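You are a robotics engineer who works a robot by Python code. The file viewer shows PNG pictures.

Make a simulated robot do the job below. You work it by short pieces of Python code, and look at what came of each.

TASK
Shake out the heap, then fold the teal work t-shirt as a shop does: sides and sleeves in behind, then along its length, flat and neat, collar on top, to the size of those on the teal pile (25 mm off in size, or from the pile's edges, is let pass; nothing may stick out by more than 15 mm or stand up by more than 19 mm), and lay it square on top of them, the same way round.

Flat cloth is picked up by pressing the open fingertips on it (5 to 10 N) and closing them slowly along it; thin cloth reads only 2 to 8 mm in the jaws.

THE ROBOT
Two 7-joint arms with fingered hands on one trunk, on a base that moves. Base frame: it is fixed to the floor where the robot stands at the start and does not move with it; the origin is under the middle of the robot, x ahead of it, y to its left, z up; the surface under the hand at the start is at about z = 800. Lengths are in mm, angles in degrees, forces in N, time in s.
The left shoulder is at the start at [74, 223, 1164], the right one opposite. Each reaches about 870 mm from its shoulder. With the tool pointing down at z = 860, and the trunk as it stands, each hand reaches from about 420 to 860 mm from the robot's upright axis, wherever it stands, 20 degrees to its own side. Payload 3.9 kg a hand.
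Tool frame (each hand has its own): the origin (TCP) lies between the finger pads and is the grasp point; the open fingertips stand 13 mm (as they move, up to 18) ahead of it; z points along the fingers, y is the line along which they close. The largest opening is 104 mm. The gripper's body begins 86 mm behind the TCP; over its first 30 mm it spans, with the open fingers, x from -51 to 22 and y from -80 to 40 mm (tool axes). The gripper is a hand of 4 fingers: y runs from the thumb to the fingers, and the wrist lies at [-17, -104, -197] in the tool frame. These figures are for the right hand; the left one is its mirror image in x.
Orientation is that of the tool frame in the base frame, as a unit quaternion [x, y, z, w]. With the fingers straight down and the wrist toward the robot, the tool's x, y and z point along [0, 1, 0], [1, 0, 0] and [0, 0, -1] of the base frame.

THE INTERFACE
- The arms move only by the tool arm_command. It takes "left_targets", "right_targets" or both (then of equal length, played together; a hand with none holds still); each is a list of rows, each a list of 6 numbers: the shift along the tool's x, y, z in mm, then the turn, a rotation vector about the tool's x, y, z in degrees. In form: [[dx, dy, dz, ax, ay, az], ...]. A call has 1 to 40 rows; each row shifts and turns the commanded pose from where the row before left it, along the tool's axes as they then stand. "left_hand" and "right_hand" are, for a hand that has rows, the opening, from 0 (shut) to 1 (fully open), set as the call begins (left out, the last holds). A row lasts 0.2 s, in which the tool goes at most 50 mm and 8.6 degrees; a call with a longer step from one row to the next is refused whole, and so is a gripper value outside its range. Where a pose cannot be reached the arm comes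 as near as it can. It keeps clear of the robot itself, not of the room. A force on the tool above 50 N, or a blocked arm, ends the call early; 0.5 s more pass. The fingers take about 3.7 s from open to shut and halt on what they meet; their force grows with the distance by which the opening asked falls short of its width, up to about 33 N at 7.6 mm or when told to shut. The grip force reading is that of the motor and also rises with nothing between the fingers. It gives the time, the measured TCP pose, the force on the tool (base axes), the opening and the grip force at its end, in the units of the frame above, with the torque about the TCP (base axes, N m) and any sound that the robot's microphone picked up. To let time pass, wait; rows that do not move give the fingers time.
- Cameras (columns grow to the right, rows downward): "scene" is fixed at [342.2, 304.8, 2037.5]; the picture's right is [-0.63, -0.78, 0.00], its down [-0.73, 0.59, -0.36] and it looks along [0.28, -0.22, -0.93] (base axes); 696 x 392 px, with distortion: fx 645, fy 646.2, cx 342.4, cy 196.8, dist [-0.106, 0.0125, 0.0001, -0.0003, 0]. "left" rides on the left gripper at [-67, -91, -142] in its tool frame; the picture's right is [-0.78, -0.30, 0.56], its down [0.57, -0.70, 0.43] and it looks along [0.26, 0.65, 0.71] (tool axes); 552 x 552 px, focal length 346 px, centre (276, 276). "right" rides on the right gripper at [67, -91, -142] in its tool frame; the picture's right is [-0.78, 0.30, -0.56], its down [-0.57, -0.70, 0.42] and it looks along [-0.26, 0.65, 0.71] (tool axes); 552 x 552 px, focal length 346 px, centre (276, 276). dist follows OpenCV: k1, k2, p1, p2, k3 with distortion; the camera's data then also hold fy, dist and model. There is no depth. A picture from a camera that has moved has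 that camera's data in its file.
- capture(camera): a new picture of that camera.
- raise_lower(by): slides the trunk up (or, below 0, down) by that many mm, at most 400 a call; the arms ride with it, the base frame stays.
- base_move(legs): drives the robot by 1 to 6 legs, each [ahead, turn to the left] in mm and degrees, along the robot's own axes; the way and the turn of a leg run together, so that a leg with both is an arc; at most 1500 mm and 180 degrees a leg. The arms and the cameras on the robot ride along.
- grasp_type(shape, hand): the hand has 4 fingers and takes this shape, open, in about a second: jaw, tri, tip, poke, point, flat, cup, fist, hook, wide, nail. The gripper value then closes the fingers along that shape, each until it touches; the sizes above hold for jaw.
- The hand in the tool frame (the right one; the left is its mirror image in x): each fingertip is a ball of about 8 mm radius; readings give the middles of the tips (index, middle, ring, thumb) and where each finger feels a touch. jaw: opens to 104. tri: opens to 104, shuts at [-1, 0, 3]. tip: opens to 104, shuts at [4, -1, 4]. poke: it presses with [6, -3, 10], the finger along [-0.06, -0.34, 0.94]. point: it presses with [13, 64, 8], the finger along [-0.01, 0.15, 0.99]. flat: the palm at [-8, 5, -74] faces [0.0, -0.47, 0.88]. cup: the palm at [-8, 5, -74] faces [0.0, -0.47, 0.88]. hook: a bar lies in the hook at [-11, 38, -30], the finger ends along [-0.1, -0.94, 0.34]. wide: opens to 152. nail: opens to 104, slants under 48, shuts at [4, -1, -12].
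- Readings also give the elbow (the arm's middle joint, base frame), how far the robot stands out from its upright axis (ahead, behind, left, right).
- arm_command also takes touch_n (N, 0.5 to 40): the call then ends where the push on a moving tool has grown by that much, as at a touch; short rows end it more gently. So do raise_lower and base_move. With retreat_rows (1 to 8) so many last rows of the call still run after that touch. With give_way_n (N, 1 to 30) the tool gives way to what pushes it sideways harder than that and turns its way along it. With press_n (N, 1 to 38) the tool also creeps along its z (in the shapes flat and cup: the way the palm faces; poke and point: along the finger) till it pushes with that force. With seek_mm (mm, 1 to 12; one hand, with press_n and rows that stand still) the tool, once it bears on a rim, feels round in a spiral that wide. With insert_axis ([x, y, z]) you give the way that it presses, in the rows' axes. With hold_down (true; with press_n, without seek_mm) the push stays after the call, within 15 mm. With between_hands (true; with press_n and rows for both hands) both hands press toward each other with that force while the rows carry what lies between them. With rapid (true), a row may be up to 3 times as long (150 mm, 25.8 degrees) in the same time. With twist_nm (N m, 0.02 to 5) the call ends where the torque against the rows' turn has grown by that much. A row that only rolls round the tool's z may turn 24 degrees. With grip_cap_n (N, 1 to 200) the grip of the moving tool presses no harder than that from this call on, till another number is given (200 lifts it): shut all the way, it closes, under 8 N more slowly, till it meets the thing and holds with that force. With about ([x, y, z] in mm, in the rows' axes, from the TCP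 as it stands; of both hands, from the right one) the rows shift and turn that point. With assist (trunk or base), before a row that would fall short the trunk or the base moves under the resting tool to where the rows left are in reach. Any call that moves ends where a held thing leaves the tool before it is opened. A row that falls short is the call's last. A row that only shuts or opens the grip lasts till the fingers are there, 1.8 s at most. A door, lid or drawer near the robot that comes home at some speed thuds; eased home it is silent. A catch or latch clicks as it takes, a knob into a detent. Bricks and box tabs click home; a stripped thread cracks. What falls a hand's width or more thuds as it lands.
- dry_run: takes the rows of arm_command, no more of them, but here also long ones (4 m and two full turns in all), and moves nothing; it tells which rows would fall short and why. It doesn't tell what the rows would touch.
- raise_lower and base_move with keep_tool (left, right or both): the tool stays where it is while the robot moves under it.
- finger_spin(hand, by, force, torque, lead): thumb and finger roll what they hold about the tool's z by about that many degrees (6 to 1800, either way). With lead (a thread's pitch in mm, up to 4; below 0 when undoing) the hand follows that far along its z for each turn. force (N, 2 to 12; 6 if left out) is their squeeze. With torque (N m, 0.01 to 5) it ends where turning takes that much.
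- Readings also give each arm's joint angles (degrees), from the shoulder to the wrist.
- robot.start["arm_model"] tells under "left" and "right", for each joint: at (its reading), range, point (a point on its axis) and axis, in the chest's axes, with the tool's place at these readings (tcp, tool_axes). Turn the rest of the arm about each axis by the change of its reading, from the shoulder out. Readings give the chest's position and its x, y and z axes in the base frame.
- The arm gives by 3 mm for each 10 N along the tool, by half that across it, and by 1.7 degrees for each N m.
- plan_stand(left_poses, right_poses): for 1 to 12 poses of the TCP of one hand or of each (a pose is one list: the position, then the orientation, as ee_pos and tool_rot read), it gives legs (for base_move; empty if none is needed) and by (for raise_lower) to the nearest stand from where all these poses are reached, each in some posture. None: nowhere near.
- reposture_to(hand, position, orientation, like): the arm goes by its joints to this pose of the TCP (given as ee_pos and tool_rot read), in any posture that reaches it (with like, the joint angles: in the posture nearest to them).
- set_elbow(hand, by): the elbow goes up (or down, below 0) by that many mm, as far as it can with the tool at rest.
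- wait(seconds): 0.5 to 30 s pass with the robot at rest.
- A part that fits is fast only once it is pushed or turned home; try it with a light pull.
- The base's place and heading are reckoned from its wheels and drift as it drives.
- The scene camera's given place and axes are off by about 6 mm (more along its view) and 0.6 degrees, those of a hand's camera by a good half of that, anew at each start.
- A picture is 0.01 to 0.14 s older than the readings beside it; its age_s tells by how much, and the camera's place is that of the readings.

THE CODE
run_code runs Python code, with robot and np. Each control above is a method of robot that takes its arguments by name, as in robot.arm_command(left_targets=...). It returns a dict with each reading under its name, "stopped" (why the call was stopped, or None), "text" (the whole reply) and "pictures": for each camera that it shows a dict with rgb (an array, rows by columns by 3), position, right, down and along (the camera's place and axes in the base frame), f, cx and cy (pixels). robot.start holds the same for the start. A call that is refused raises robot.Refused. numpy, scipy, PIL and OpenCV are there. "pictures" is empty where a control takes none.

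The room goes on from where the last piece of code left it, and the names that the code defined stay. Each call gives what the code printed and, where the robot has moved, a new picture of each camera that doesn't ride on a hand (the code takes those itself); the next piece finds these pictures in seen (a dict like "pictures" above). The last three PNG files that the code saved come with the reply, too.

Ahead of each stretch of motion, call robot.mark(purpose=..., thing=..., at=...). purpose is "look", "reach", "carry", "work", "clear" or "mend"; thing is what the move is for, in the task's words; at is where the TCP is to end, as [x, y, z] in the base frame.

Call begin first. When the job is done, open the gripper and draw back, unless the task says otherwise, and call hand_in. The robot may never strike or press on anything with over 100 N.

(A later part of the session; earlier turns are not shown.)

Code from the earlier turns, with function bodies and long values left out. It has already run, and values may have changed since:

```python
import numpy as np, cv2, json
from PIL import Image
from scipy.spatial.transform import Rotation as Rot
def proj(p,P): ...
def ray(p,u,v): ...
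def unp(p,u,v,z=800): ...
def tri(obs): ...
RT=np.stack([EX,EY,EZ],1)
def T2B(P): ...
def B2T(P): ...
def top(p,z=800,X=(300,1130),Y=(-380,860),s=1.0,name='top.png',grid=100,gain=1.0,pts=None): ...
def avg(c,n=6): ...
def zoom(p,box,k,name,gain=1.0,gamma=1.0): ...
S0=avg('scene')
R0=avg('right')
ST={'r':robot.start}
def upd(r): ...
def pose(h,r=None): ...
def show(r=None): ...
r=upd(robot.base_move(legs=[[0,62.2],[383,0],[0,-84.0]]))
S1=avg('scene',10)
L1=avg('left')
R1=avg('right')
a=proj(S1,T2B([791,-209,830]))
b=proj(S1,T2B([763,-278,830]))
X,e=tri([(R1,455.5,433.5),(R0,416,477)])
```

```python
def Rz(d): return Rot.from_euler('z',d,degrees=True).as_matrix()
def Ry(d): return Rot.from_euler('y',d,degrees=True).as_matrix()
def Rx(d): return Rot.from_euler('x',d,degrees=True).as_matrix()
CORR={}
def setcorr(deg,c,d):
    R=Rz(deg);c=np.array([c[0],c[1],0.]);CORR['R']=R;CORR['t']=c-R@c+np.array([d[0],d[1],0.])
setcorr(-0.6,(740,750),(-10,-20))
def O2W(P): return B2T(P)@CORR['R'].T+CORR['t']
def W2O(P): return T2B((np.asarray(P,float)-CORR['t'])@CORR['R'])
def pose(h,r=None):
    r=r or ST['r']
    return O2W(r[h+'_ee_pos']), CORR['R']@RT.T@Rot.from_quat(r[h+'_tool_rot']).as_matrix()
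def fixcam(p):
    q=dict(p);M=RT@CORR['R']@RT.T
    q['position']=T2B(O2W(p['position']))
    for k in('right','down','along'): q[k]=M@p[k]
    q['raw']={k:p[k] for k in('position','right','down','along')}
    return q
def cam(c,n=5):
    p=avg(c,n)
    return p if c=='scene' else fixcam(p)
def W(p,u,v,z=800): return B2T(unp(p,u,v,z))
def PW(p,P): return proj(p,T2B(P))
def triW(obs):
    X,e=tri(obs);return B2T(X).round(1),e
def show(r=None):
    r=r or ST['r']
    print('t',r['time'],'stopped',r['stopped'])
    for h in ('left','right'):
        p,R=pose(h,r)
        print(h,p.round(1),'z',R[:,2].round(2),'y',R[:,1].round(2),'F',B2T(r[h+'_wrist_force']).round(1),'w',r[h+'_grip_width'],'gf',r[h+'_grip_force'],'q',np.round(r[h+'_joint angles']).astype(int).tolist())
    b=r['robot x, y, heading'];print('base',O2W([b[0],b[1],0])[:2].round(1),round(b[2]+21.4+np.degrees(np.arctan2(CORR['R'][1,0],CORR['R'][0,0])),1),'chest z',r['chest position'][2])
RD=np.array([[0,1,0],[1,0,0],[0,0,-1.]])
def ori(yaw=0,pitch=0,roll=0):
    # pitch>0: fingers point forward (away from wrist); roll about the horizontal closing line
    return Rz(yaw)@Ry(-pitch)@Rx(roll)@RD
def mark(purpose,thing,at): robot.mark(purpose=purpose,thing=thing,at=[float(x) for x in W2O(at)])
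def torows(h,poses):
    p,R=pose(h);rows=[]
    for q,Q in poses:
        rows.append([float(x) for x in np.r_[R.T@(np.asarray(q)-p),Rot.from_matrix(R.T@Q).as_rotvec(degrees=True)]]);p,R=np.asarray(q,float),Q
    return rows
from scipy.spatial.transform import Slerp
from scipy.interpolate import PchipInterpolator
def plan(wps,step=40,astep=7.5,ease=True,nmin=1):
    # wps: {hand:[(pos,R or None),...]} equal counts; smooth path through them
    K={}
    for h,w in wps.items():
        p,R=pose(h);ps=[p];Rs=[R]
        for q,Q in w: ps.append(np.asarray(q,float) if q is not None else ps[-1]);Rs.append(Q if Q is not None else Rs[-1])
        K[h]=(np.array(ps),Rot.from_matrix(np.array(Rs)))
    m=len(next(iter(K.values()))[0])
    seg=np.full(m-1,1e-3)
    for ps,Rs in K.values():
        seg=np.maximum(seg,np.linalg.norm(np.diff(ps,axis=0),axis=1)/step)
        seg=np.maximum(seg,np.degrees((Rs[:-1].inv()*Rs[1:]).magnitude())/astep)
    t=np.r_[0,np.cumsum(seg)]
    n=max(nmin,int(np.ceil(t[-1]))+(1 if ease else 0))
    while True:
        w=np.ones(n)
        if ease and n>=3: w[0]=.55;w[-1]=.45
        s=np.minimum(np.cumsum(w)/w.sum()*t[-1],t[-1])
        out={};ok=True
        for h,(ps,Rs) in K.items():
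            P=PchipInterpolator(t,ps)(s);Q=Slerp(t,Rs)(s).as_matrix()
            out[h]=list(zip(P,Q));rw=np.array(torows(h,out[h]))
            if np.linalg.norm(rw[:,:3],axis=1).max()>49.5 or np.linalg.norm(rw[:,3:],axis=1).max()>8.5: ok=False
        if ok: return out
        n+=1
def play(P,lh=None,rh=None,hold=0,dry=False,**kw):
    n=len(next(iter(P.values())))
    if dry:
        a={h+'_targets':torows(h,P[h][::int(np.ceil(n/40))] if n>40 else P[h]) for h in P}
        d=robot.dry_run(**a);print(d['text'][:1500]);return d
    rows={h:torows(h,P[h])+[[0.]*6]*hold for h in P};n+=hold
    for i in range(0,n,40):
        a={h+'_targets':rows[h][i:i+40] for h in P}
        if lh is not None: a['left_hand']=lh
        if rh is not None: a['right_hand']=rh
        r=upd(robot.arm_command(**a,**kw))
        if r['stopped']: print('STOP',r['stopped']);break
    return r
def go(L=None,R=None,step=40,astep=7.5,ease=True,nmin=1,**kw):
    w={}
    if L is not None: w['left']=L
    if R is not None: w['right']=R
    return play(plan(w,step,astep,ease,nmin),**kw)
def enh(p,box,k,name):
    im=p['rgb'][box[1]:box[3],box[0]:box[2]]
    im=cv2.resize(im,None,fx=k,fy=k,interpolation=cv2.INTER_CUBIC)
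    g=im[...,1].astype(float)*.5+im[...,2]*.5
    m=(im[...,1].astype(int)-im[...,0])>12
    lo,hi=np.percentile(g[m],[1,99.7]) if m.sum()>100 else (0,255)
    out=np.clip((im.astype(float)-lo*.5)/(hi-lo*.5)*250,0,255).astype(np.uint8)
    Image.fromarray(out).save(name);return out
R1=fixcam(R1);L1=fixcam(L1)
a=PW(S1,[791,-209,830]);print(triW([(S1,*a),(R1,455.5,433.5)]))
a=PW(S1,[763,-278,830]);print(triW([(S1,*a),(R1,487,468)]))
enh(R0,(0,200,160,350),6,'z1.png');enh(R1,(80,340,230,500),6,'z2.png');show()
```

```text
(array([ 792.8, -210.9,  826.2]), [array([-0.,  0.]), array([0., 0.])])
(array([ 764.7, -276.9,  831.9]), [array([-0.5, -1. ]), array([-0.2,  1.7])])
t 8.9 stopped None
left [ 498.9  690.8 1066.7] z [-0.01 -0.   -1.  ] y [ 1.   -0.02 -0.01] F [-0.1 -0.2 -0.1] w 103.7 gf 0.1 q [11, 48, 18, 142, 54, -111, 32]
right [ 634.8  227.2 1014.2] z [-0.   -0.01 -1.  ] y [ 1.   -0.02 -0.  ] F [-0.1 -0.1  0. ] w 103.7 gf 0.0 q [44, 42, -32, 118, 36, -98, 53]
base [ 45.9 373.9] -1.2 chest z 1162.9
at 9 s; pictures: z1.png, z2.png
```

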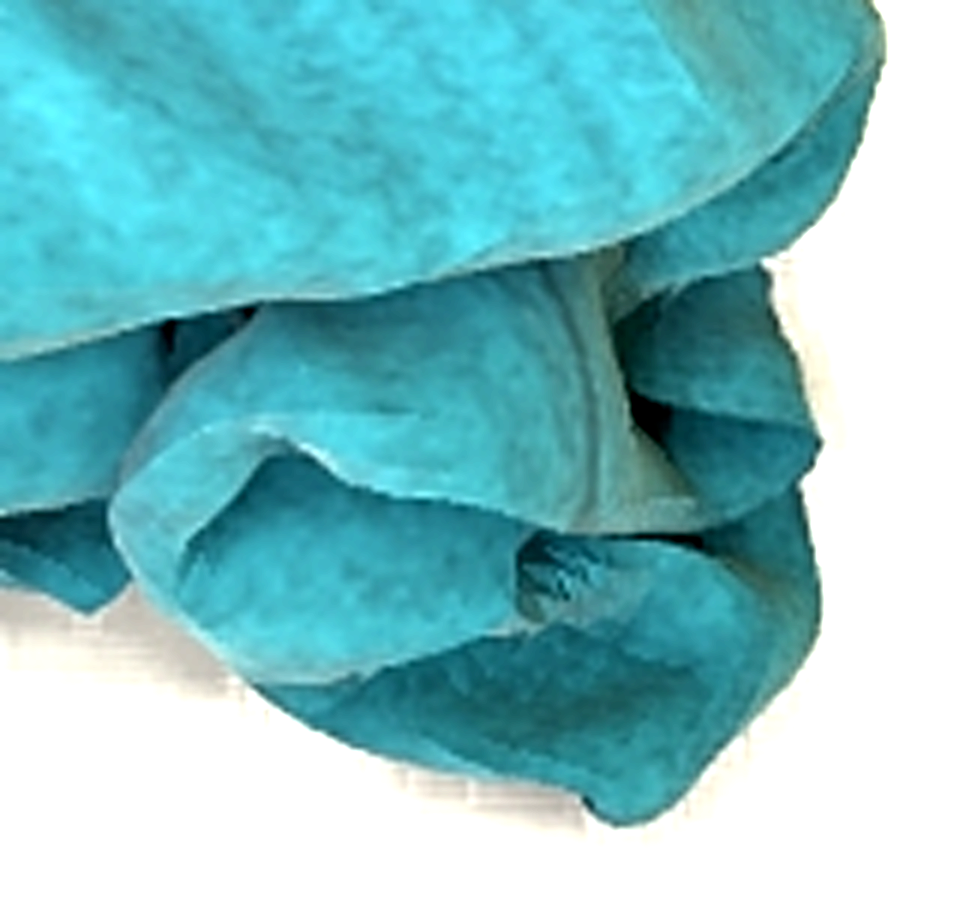

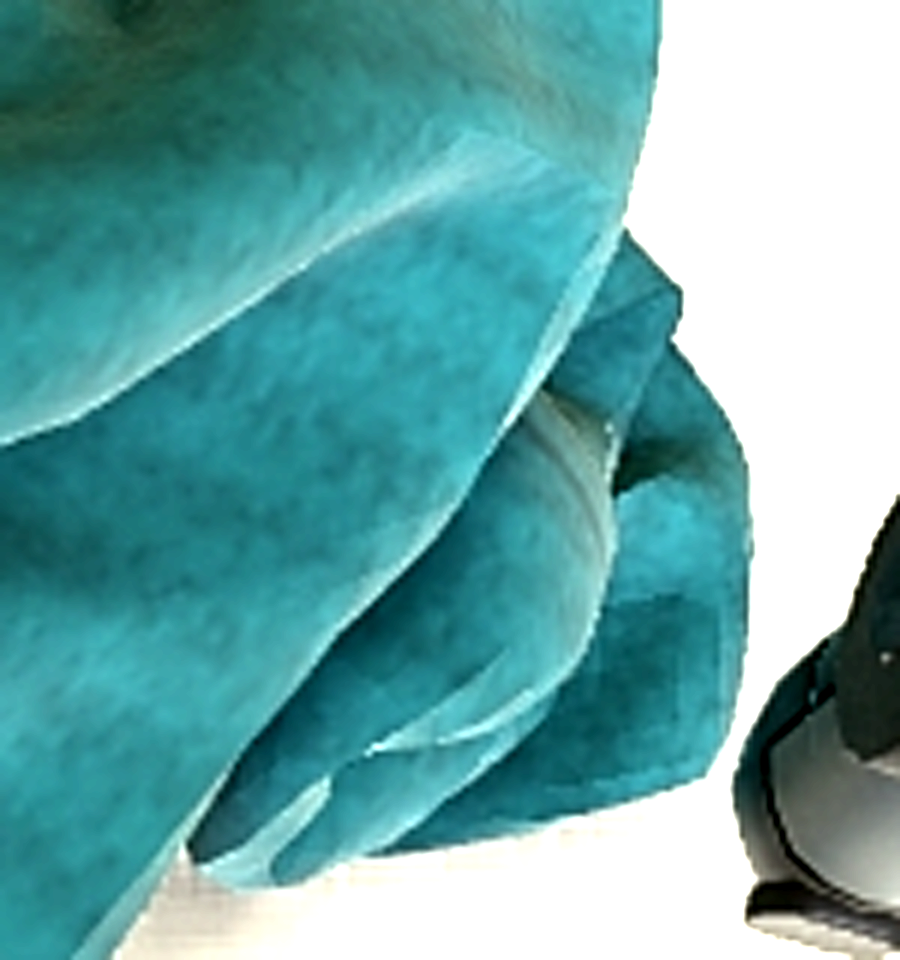

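```python
print(triW([(R0,96.7,287.5),(R1,175.8,450.8)]))
print(triW([(R0,103,337),(R1,198,468)]))
mark('reach','heap (teal work t-shirt)',[612,212,815])
go(R=[([612,212,880],ori(0))],rh=0.75);show()
R2=cam('right');zoom(R2,(0,0,552,552),2,'z1.png',1.4);
```

```text
(array([601.8, 204.1, 861.4]), [array([-3.3,  0.8]), array([ 2.5, -2.6])])
(array([598.3, 169.6, 826. ]), [array([ 3.4, -1.3]), array([-2.4,  2.9])])
t 10.4 stopped None
left [ 498.7  690.7 1066.8] z [-0.01 -0.   -1.  ] y [ 1.   -0.02 -0.01] F [ 0.  -0.3  0. ] w 103.7 gf 0.2 q [11, 48, 18, 142, 54, -111, 32]
right [611.9 212.8 879.7] z [-0.  0. -1.] y [ 1.  0. -0.] F [ 0.  -0.3  0.3] w 77.5 gf 0.2 q [27, 44, -38, 118, 23, -82, 54]
base [ 45.9 373.9] -1.2 chest z 1162.9
at 10 s; pictures: scene, z1.png
```

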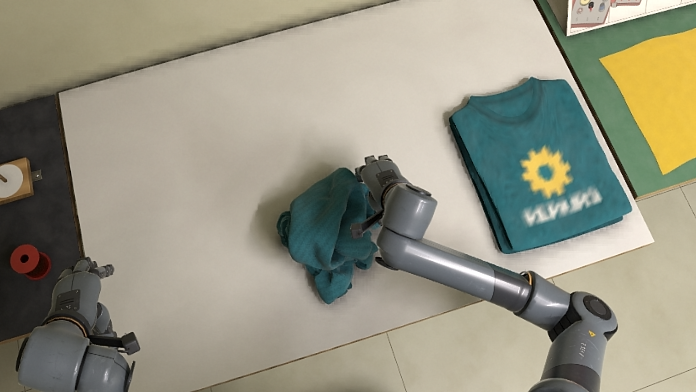

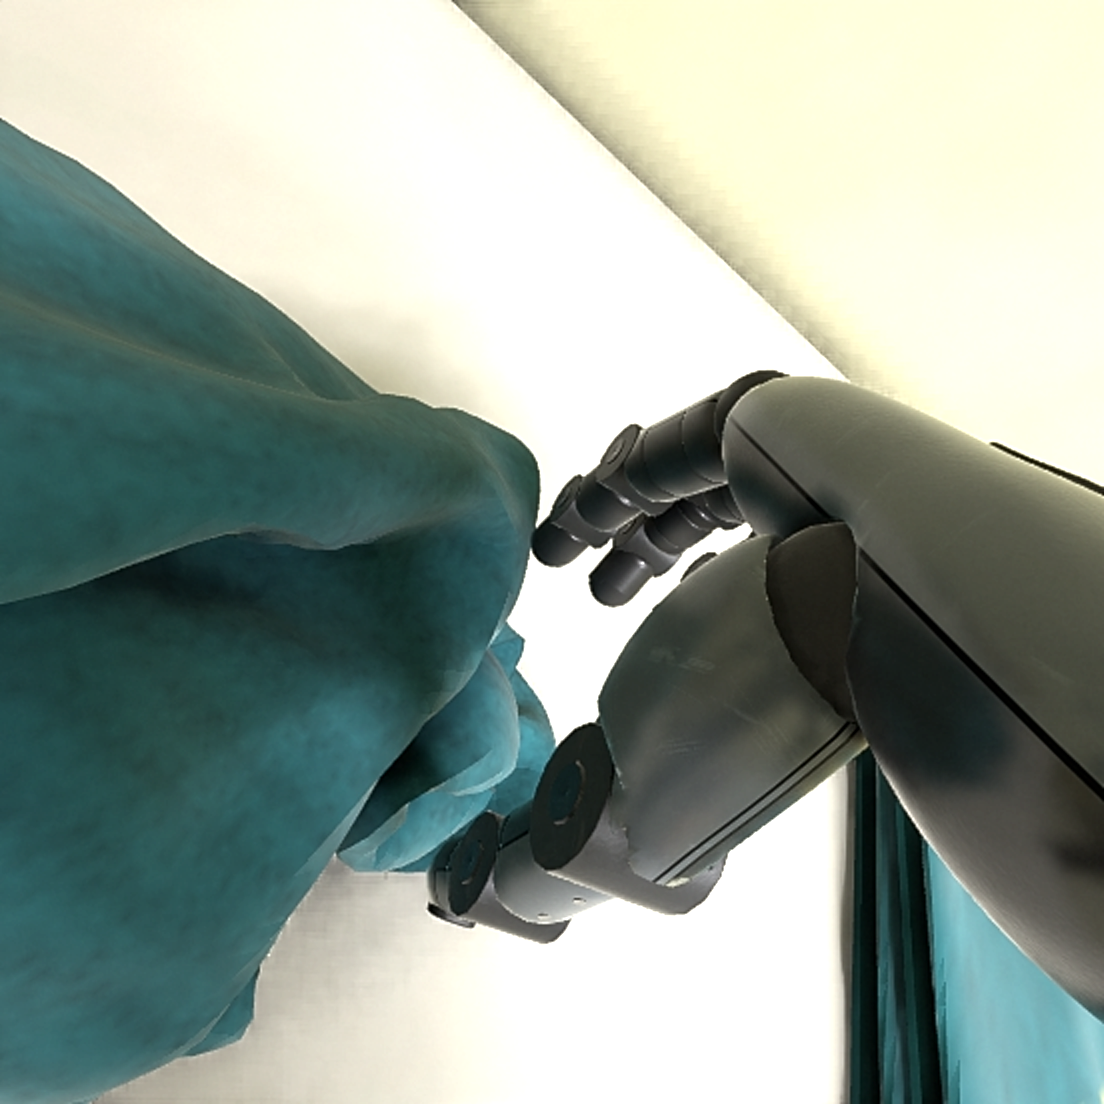

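```python
r=go(R=[([606,210,808],None)],step=6,ease=False,touch_n=4);show()
r=upd(robot.arm_command(right_targets=[[0]*6]*14,right_hand=0.0,press_n=5));show();print(r['text'])
R2=cam('right');zoom(R2,(0,0,552,552),2,'z1.png',1.4);
```

```text
STOP stopped in row 12 (right hand): the force on the tool changed by as much as was asked; the commanded pose now lies on the row's line, as far along as the tool got
t 14.0 stopped stopped in row 12 (right hand): the force on the tool changed by as much as was asked; the commanded pose now lies on the row's line, as far along as the tool got
left [ 498.3  690.8 1067.1] z [-0.01 -0.   -1.  ] y [ 1.   -0.02 -0.01] F [ 0.  -0.1 -0.1] w 103.7 gf 0.0 q [11, 48, 18, 142, 54, -111, 32]
right [607.2 210.9 815. ] z [ 0.  0. -1.] y [1. 0. 0.] F [ 0.6 -0.3  1.7] w 76.0 gf 0.0 q [22, 43, -43, 114, 17, -73, 55]
base [ 45.9 373.9] -1.2 chest z 1163.0
t 20.4 stopped None
left [ 498.2  690.8 1067.3] z [-0.01 -0.   -1.  ] y [ 1.   -0.02 -0.01] F [ 0.2  0.1 -0.1] w 103.7 gf 0.0 q [11, 48, 18, 142, 54, -111, 32]
right [606.9 210.3 815.9] z [ 0.  0. -1.] y [1. 0. 0.] F [-0.1 -0.6  4.3] w 0.0 gf 33.0 q [22, 43, -43, 114, 17, -74, 55]
base [ 45.9 373.9] -1.2 chest z 1163.0
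time: 20.4
left_ee_pos: [732.0, 474.0, 1067.3]
left_tool_rot: [0.828, 0.561, -0.003, -0.002]
left_wrist_force: [0.2, 0.0, -0.1]
left_mean force: [0.18, -0.04, -0.08]
left_wrist_torque: [0.0, 0.01, -0.02]
left_grip_width: 103.7
left_grip_force: 0.0
left_shape: jaw
left_fingertips: [[-11.8, 59.0, 3.3], [11.8, 59.9, 3.8], [35.1, 60.3, 0.8], [0.0, -60.2, 1.7]]
left_joint angles: [11.0, 48.2, 18.5, 142.3, 54.1, -111.2, 32.0]
left_elbow: [499.9, 690.7, 986.8]
right_ee_pos: [663.0, -13.8, 815.9]
right_tool_rot: [0.823, 0.569, 0.001, 0.001]
right_wrist_force: [-0.3, -0.5, 4.3]
right_mean force: [-0.05, -0.28, 4.96]
right_wrist_torque: [-0.04, -0.08, -0.04]
right_grip_width: 0.0
right_grip_force: 33.0
right_shape: jaw
right_fingertips: [[8.5, 9.4, 5.1], [-11.5, 6.3, 5.6], [-28.5, 0.6, 2.0], [-1.2, -11.0, 2.5]]
right_joint angles: [22.1, 43.1, -42.6, 113.8, 16.9, -73.6, 55.1]
right_elbow: [231.9, -106.2, 966.1]
right joints allow a turn about the tool's z of: [80.0, -220.0]
trunk travel left (down, up): [-616.0, 324.0]
robot x, y, heading: [196.7, 338.3, -22.0]
stands out: [610.0, 240.0, 520.0, 470.0]
chest position: [196.6, 337.3, 1163.0]
chest axes: [[0.9268, -0.3757, 0.0005], [0.3757, 0.9268, -0.0001], [-0.0004, 0.0003, 1.0]]
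at 21 s; pictures: scene, z1.png
```

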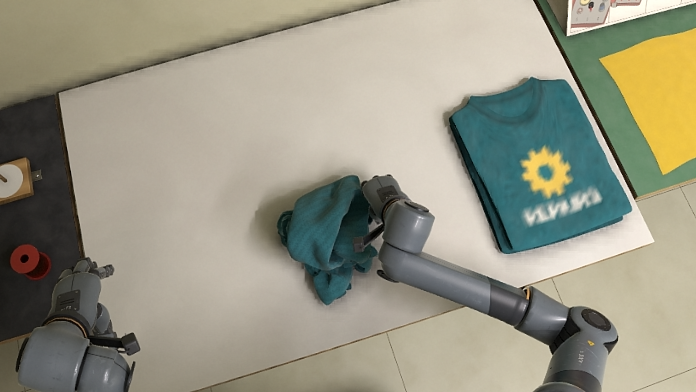

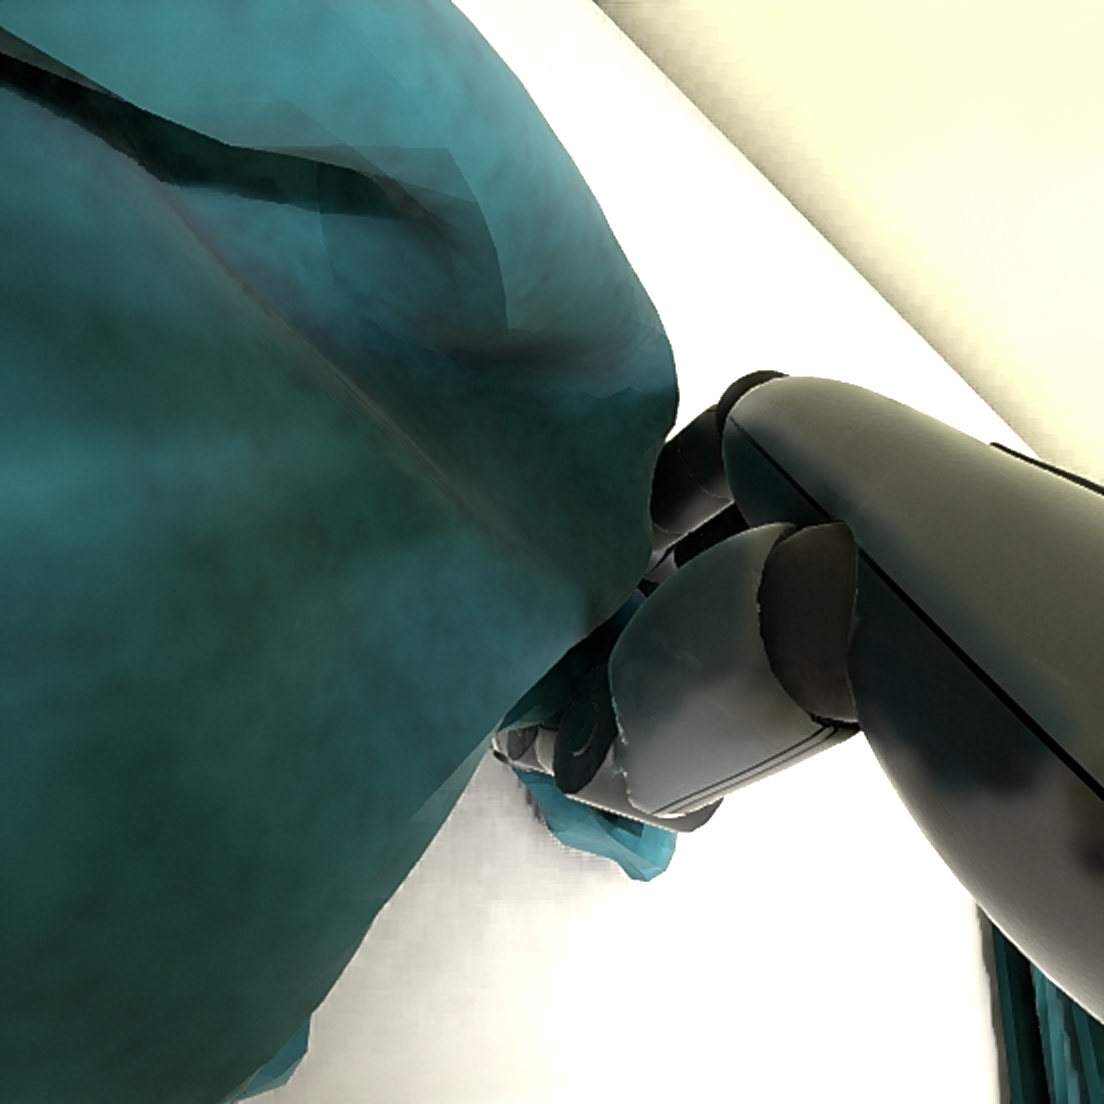

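```python
mark('carry','teal work t-shirt',[600,300,1250])
P=plan({'right':[([607,215,900],ori(0)),([610,300,1250],ori(10,40))]},step=35)
play(P,dry=True)
r=play(P);show()
R2=cam('right');zoom(R2,(0,0,552,552),2,'z1.png',1.4);
```

```text
every row is in reach
right fingertips at the last pose, as now bent (base frame): [[710.0, 74.0, 1251.0], [705.0, 56.0, 1247.0], [694.0, 40.0, 1247.0], [692.0, 69.0, 1238.0]]
t 24.0 stopped None
left [ 498.9  690.7 1067. ] z [-0.01 -0.   -1.  ] y [ 1.   -0.02 -0.01] F [-0.1  0.1 -0.1] w 103.7 gf 0.0 q [11, 48, 18, 142, 54, -111, 32]
right [ 611.4  298.9 1247.3] z [ 0.63  0.11 -0.77] y [0.76 0.13 0.64] F [ 0.1 -0.4 -1. ] w 0.0 gf 32.8 q [57, 42, -29, 132, 20, -91, 53]
base [ 45.9 373.9] -1.2 chest z 1162.3
at 25 s; pictures: scene, z1.png
```

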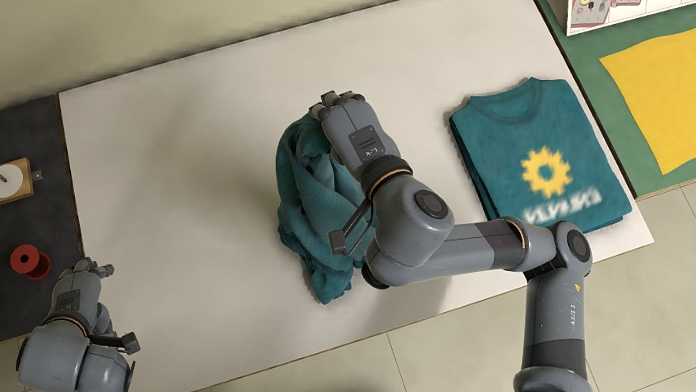

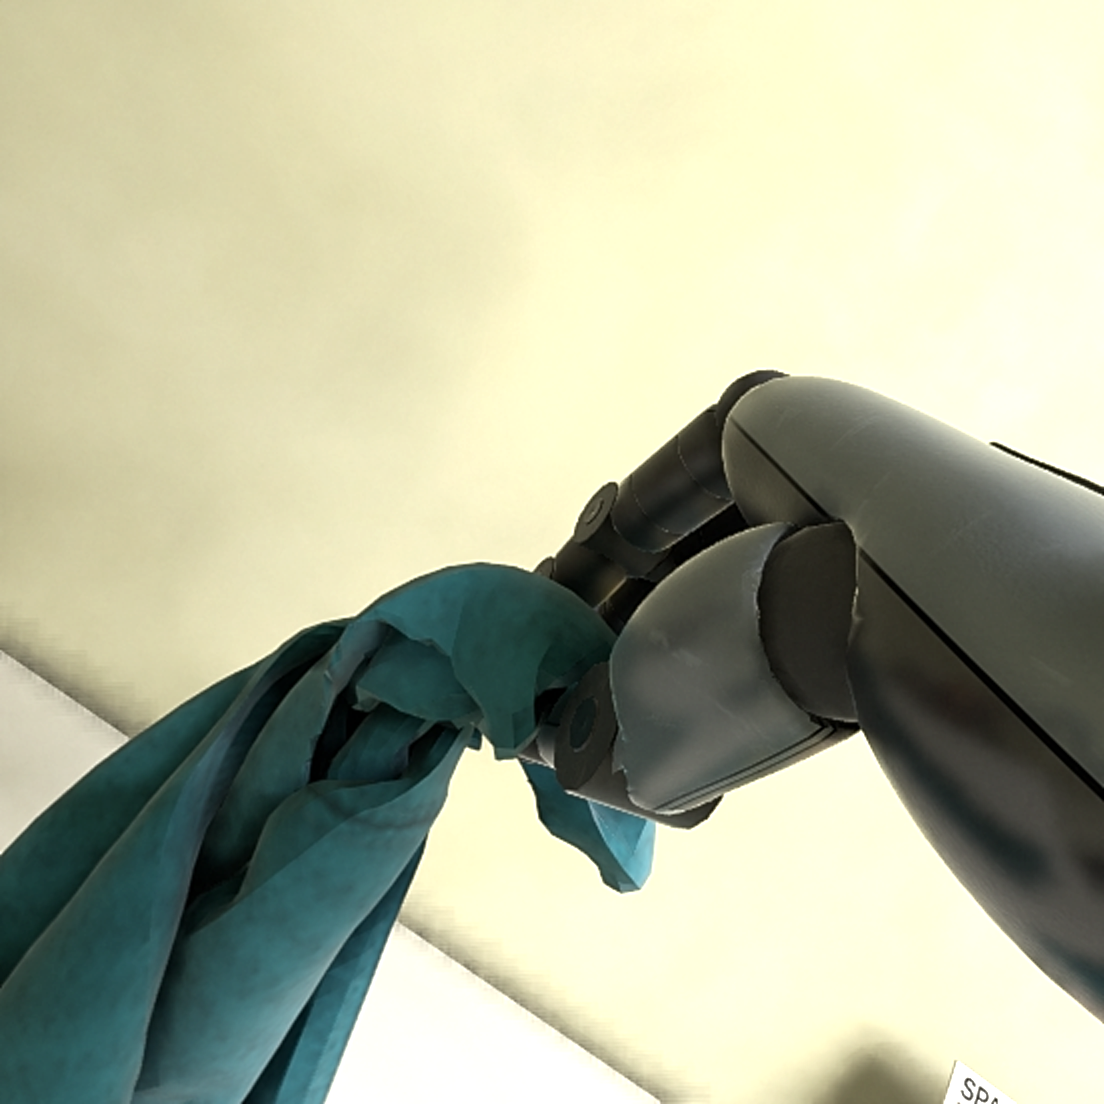

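```python
mark('carry','teal work t-shirt',[600,300,1700])
P=plan({'right':[([600,300,1700],ori(10,95))],'left':[([540,690,1120],ori(-50,45))]},step=40)
d=play(P,dry=True)
if 'every row' in d['text']:
    r=play(P);show()
    L2=cam('left');zoom(L2,(0,0,552,552),2,'z1.png',1.3)
    R2=cam('right');zoom(R2,(0,0,552,552),2,'z2.png',1.4);
```

```text
every row is in reach
left fingertips at the last pose, as now bent (base frame): [[774.0, 413.0, 1160.0], [796.0, 420.0, 1160.0], [818.0, 430.0, 1163.0], [757.0, 498.0, 1077.0]]
right fingertips at the last pose, as now bent (base frame): [[690.0, 81.0, 1711.0], [689.0, 62.0, 1710.0], [681.0, 45.0, 1701.0], [688.0, 73.0, 1691.0]]
t 28.8 stopped None
left [ 539.5  690.6 1119.7] z [ 0.45 -0.55 -0.71] y [ 0.46 -0.54  0.71] F [-0.1  0.1  0.2] w 103.7 gf 0.0 q [10, 30, 43, 125, 97, -86, -27]
right [ 596.6  300.9 1700.4] z [0.98 0.17 0.09] y [-0.09 -0.01  1.  ] F [-0.1 -0.1 -1.2] w 0.0 gf 32.8 q [98, 37, -25, 89, -3, -51, 54]
base [ 45.9 373.9] -1.2 chest z 1163.1
at 32 s; pictures: scene, z1.png, z2.png
```

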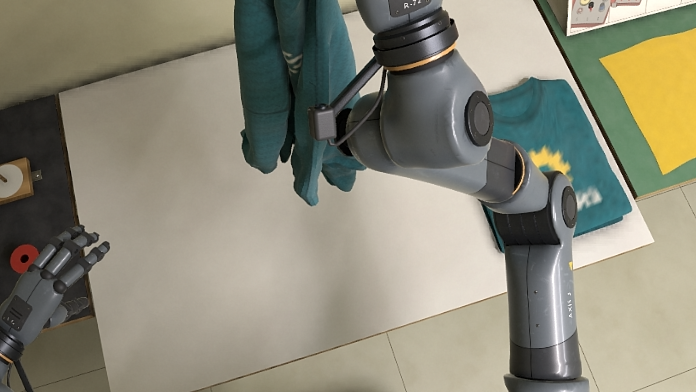

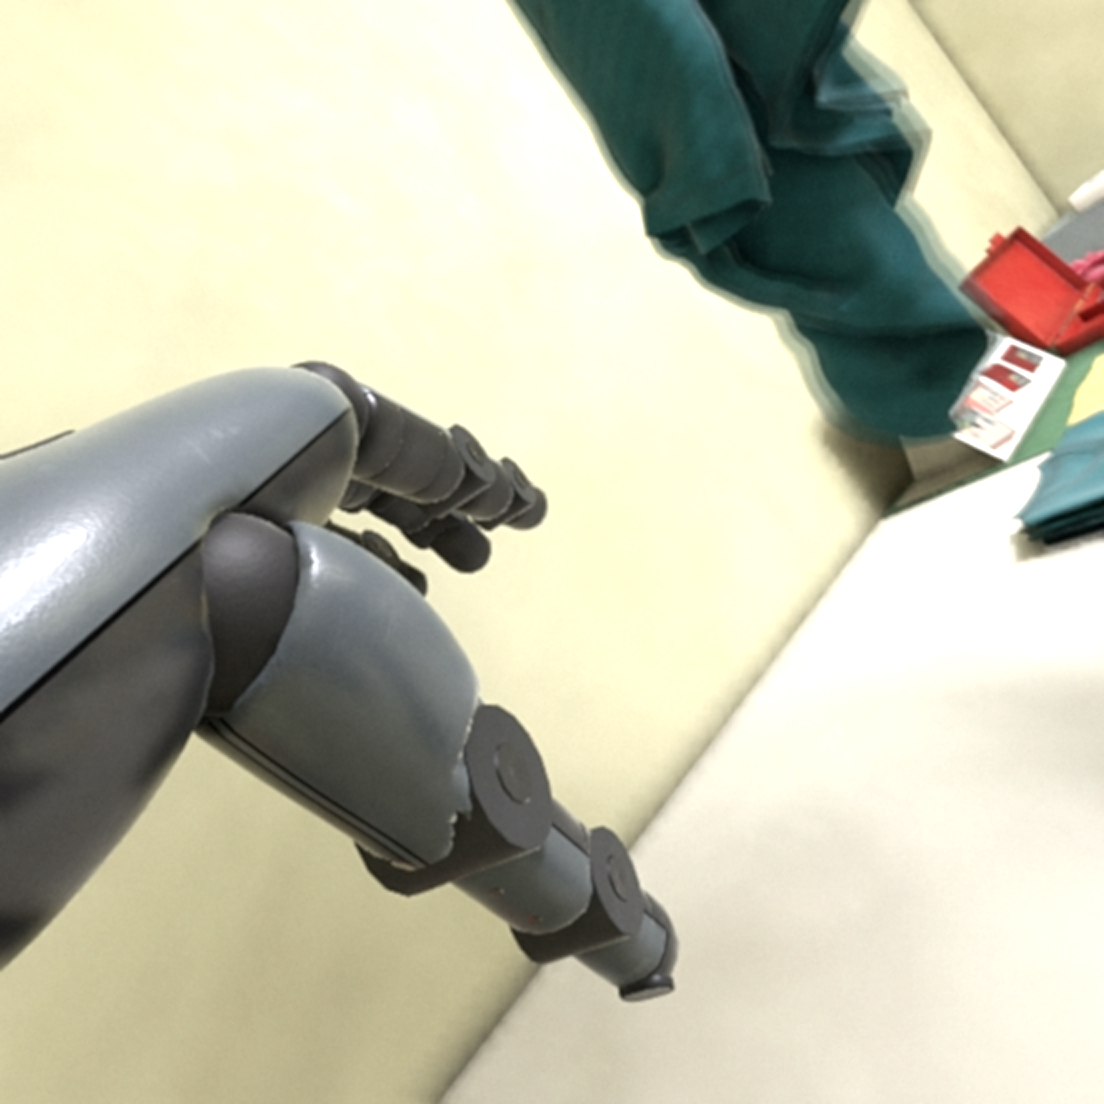

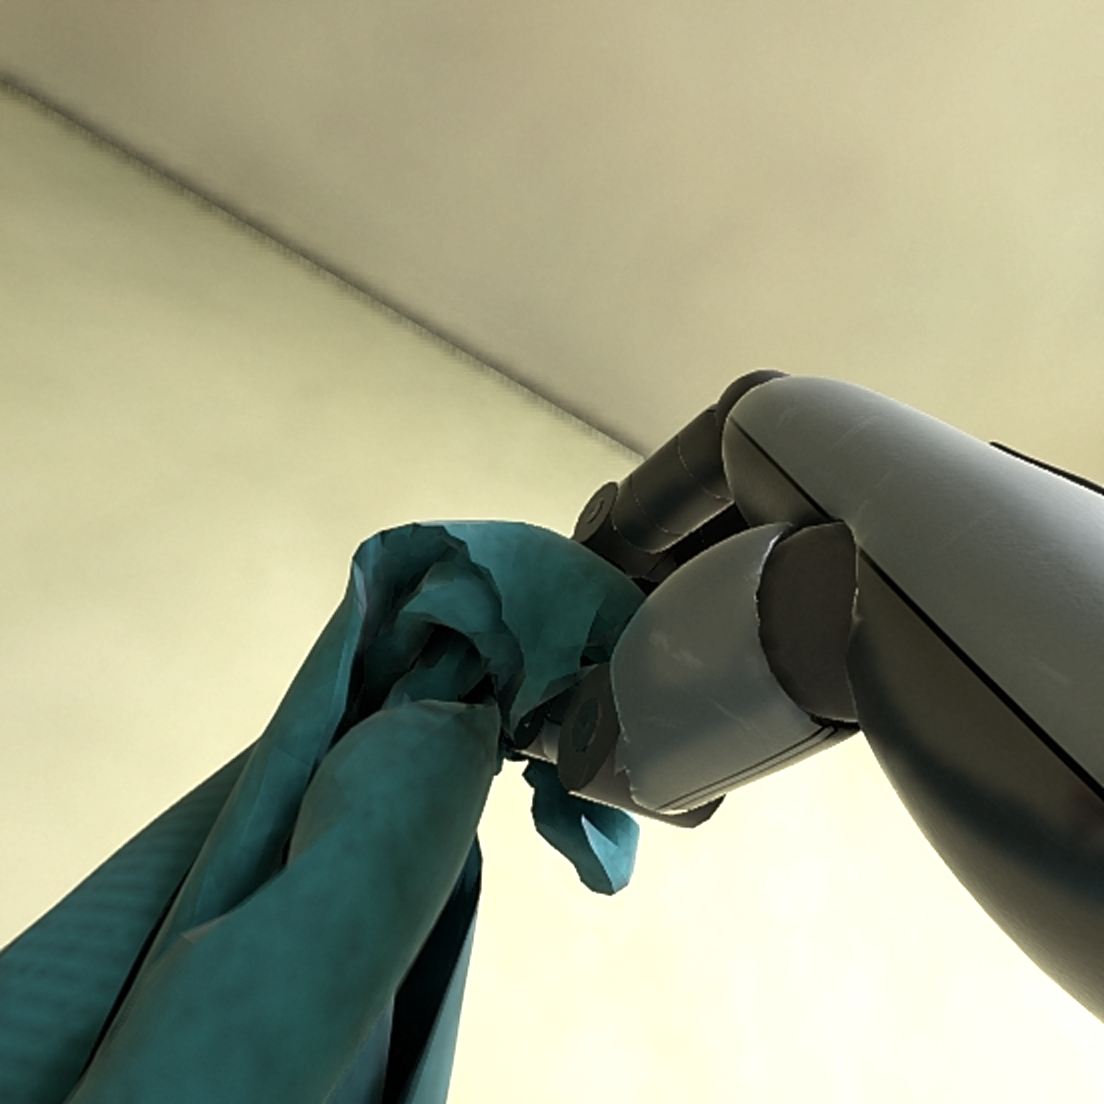

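```python
mark('work','teal work t-shirt (shake out)',[600,300,1700])
p,R=pose('right')
seq=[]
for k in range(3):
    seq+= [(p+[0,0,-110],R),(p+[0,0,-110],R),(p,R),(p,R)] if k==0 else [(p+[0,0,-110],R),(p,R)]
seq+=[(p,R)]
r=play({'right':seq},rapid=True);show()
r=upd(robot.wait(seconds=2.5))
S2=cam('scene',1);L2=cam('left',1);zoom(L2,(0,0,552,552),2,'z1.png',1.3)
enh(S2,(200,0,420,230),4,'z2.png');enh(L2,(240,0,552,260),4,'z3.png');
```

```text
t 35.0 stopped None
left [ 539.2  690.7 1119.6] z [ 0.45 -0.54 -0.7 ] y [ 0.45 -0.54  0.71] F [-0.2 -0.1  0.3] w 103.7 gf 0.1 q [10, 30, 43, 125, 97, -86, -28]
right [ 593.4  303.7 1701.3] z [0.98 0.17 0.09] y [-0.09 -0.01  1.  ] F [ 0.2 -0.3 -1.1] w 0.0 gf 32.9 q [98, 38, -25, 89, -3, -51, 54]
base [ 45.9 373.9] -1.2 chest z 1163.4
at 38 s; pictures: scene, z1.png, z2.png, z3.png
```

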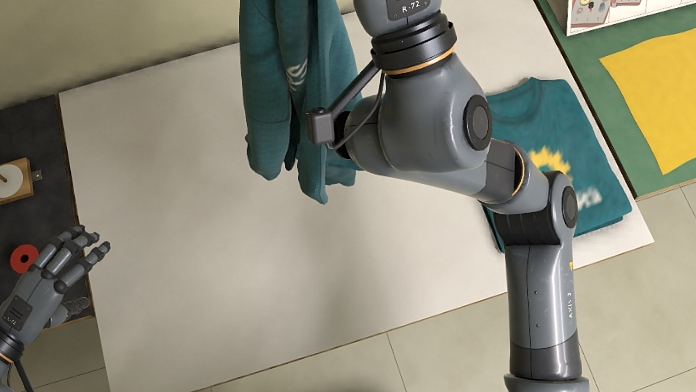

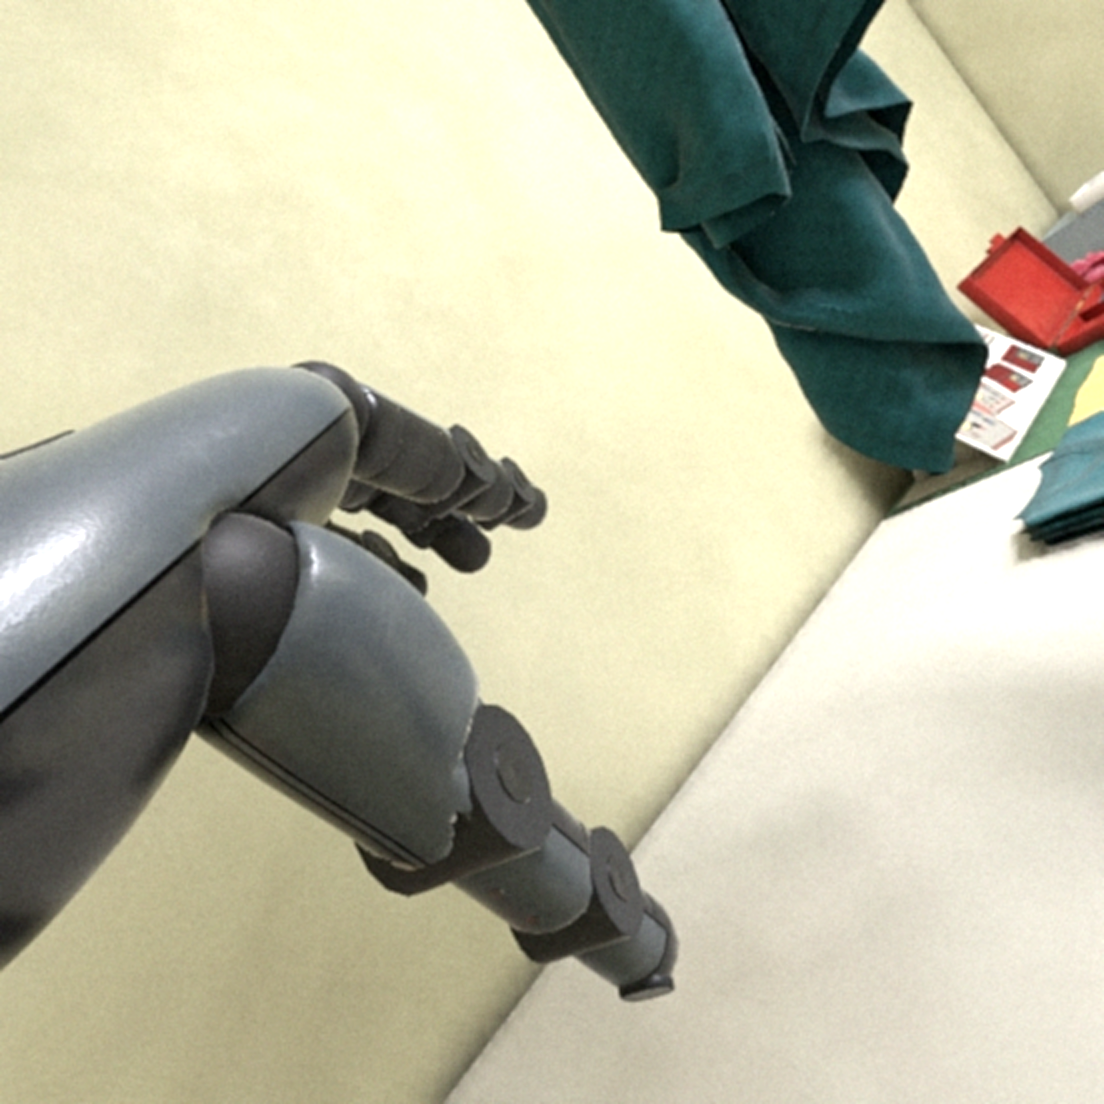

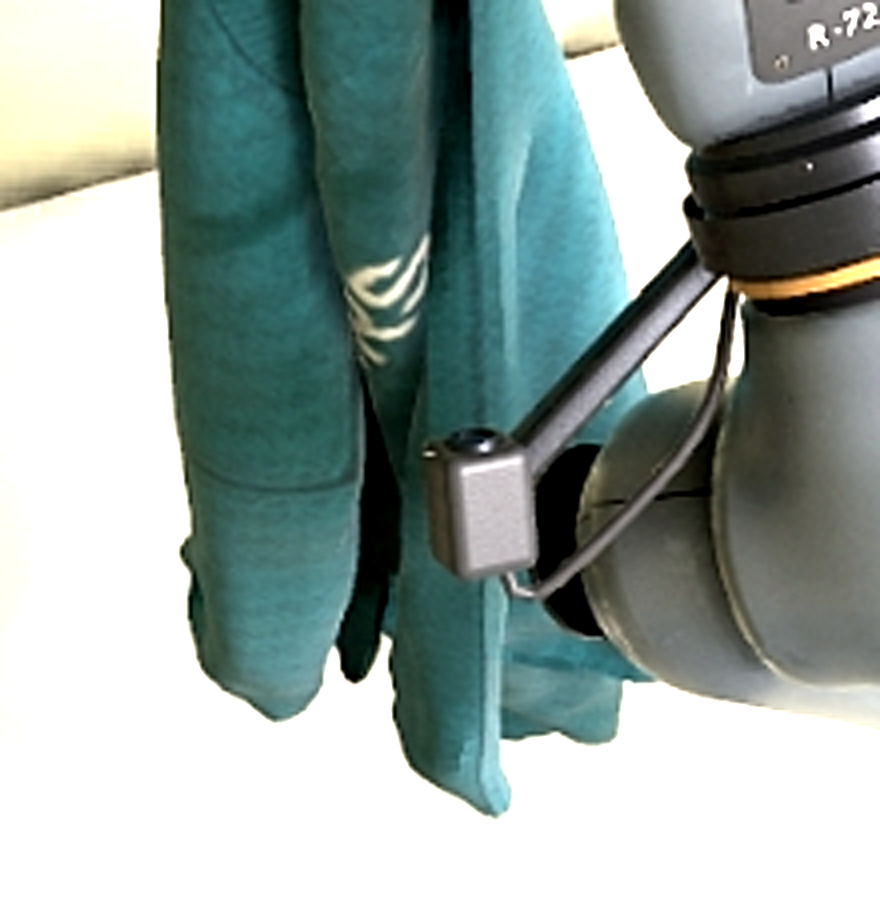

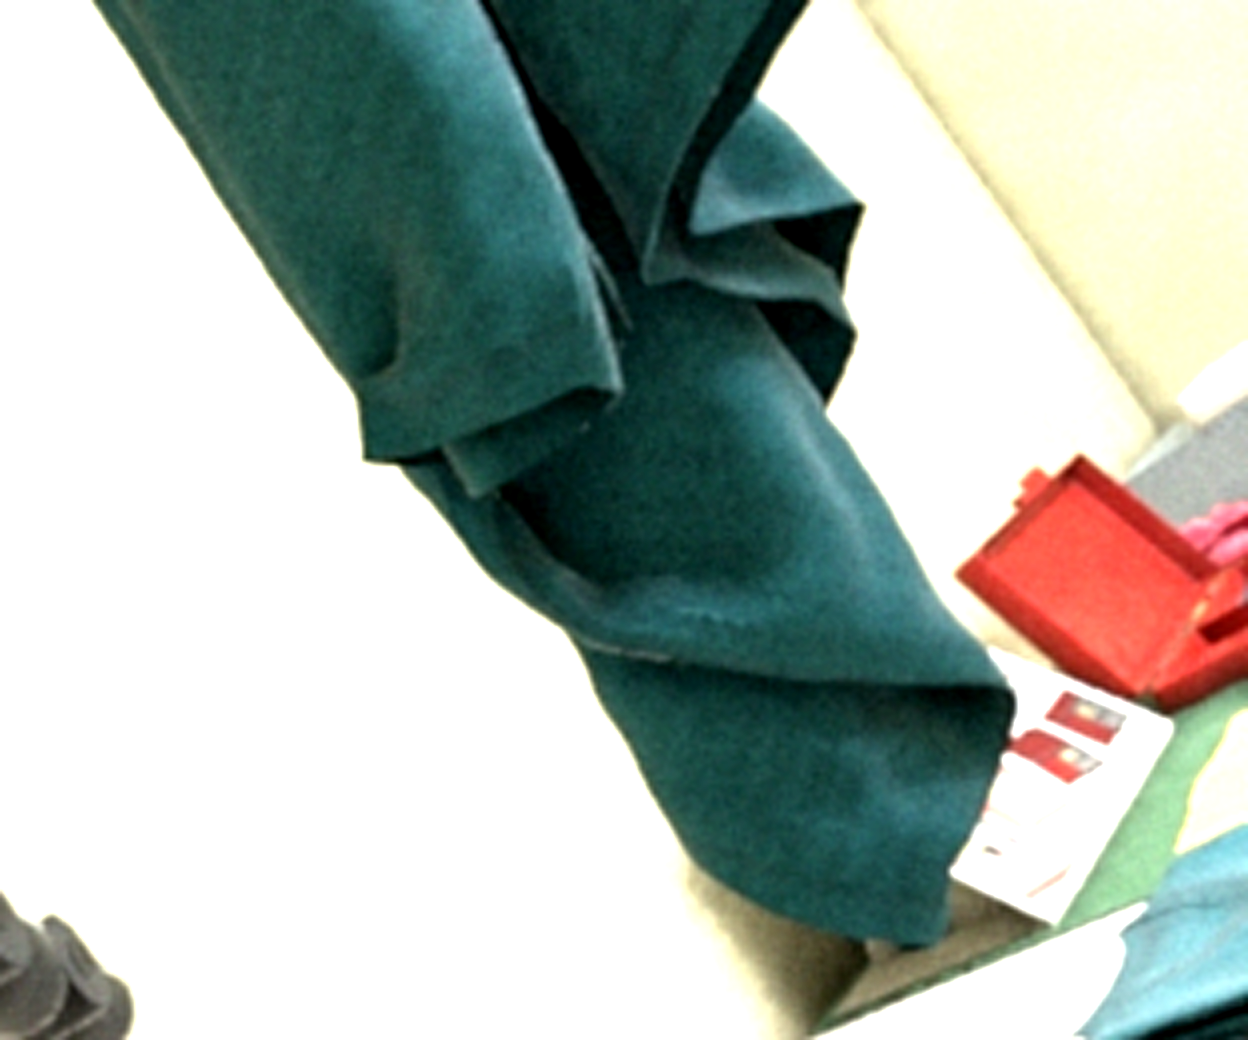

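```python
S2=cam('scene',4);L2=cam('left',4)
enh(S2,(270,110,380,220),8,'z2.png');enh(L2,(350,0,480,130),8,'z3.png')
print('hemA',triW([(S2,325,203),(L2,401,70)]))
print('sleeve',triW([(S2,270,180),(L2,395,97)]))
print('low',triW([(S2,354,185),(L2,473,235)]))
for z in range(900,1400,50):
    P=W(S2,325,203,z);print(P.round(),PW(L2,P).round())
```

```text
hemA (array([ 528.5,  350.9, 1227.3]), [array([-13.6, -15.6]), array([ 27.4, -14.6])])
sleeve (array([ 559. ,  400.4, 1214.1]), [array([1.3, 1.4]), array([-2.6,  1. ])])
low (array([ 618.9,  270.3, 1004.3]), [array([-7.2, -9.1]), array([15.9, -4.3])])
[620. 312. 900.] [523. 306.]
[602. 317. 950.] [515. 274.]
[ 584.  321. 1000.] [507. 239.]
[ 566.  325. 1050.] [497. 201.]
[ 548.  329. 1100.] [487. 159.]
[ 529.  333. 1150.] [476. 113.]
[ 511.  338. 1200.] [463.  61.]
[ 493.  342. 1250.] [449.   4.]
[ 475.  346. 1300.] [433. -61.]
[ 457.  350. 1350.] [ 415. -134.]
at 38 s; pictures: z2.png, z3.png
```

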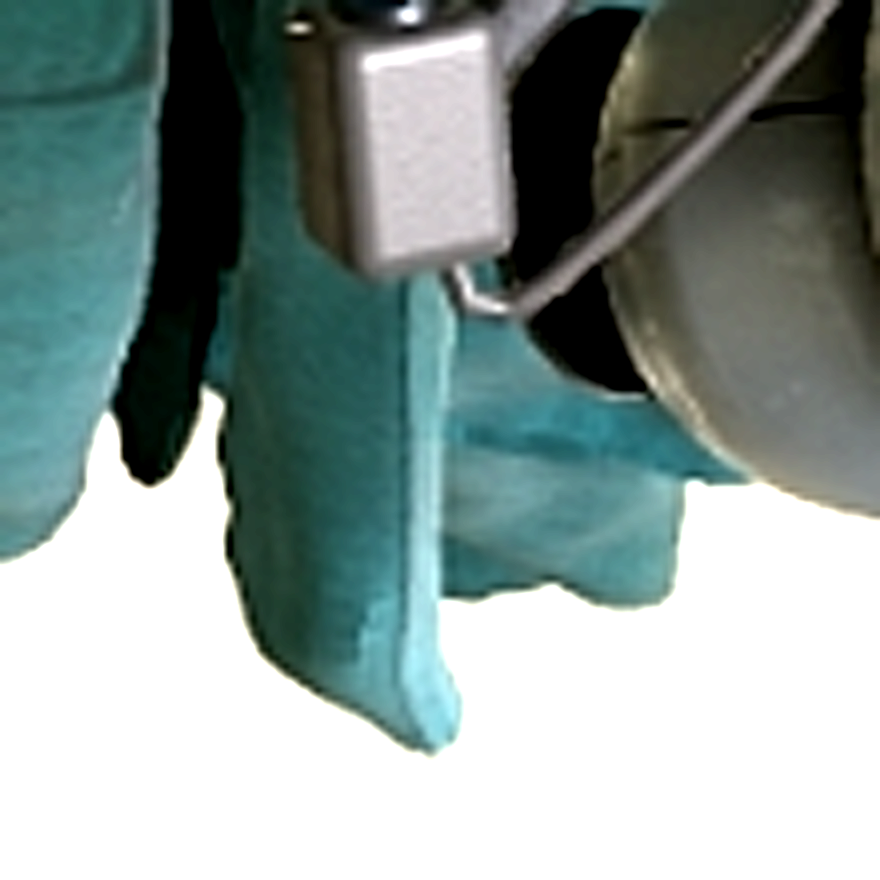

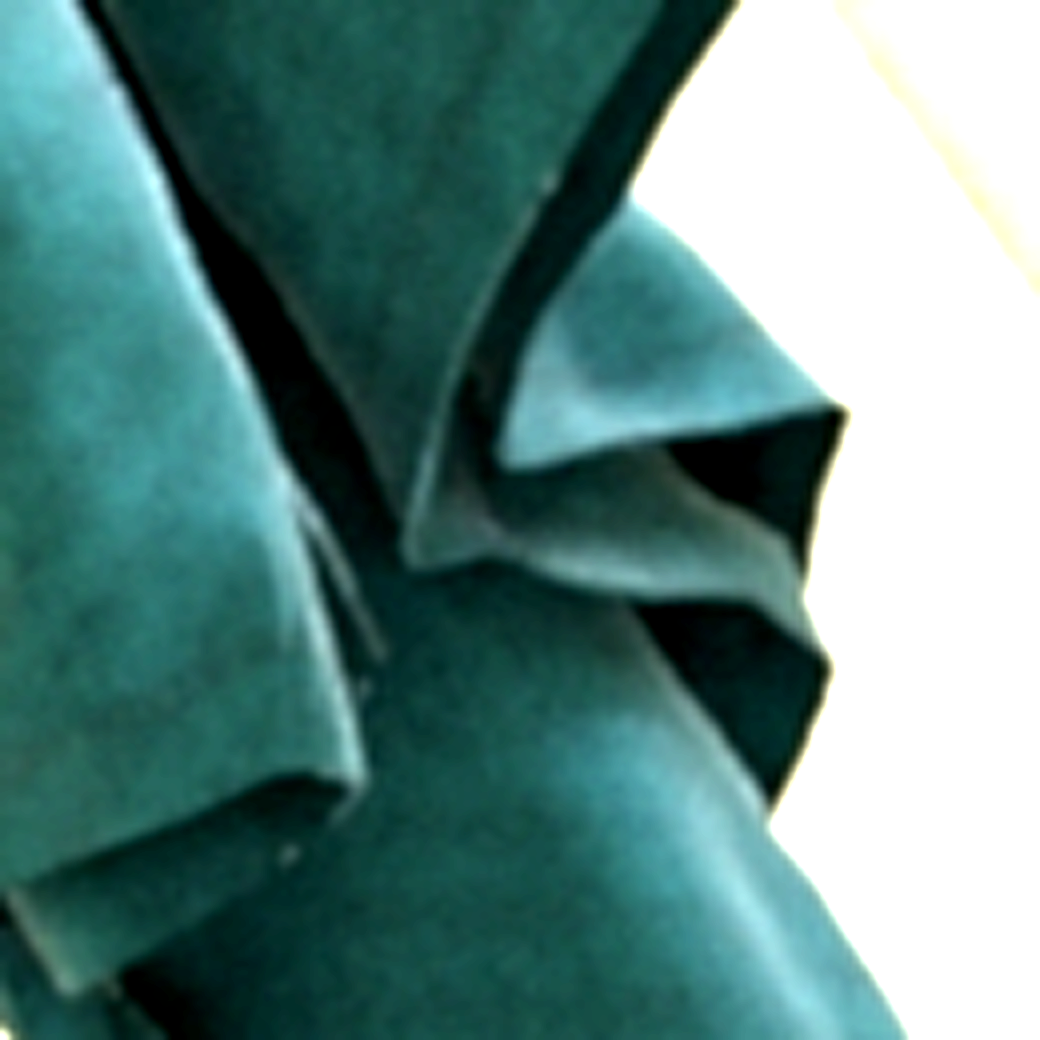

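```python
mark('reach','teal work t-shirt (free shoulder)',[560,410,1380])
P=plan({'left':[([540,590,1370],ori(-50,55))]},step=40)
d=play(P,dry=True)
if 'every row' in d['text']:
    r=play(P);show()
    L3=cam('left');S3=cam('scene');enh(L3,(0,0,552,552),2,'z1.png');enh(S3,(200,0,420,230),4,'z2.png')
```

```text
every row is in reach
left fingertips at the last pose, as now bent (base frame): [[736.0, 326.0, 1417.0], [758.0, 332.0, 1417.0], [779.0, 343.0, 1420.0], [724.0, 396.0, 1321.0]]
t 39.7 stopped None
left [ 540.2  589.6 1370.8] z [ 0.52 -0.63 -0.58] y [ 0.37 -0.44  0.82] F [-0.6 -0.1  0.2] w 103.7 gf 0.0 q [41, 48, 30, 124, 91, -75, 6]
right [ 594.1  303.2 1701.3] z [0.98 0.17 0.09] y [-0.09 -0.01  1.  ] F [-0.1 -0.6 -0.8] w 0.0 gf 33.5 q [99, 37, -25, 89, -3, -51, 54]
base [ 45.9 373.9] -1.2 chest z 1162.8
at 40 s; pictures: scene, z1.png, z2.png
```

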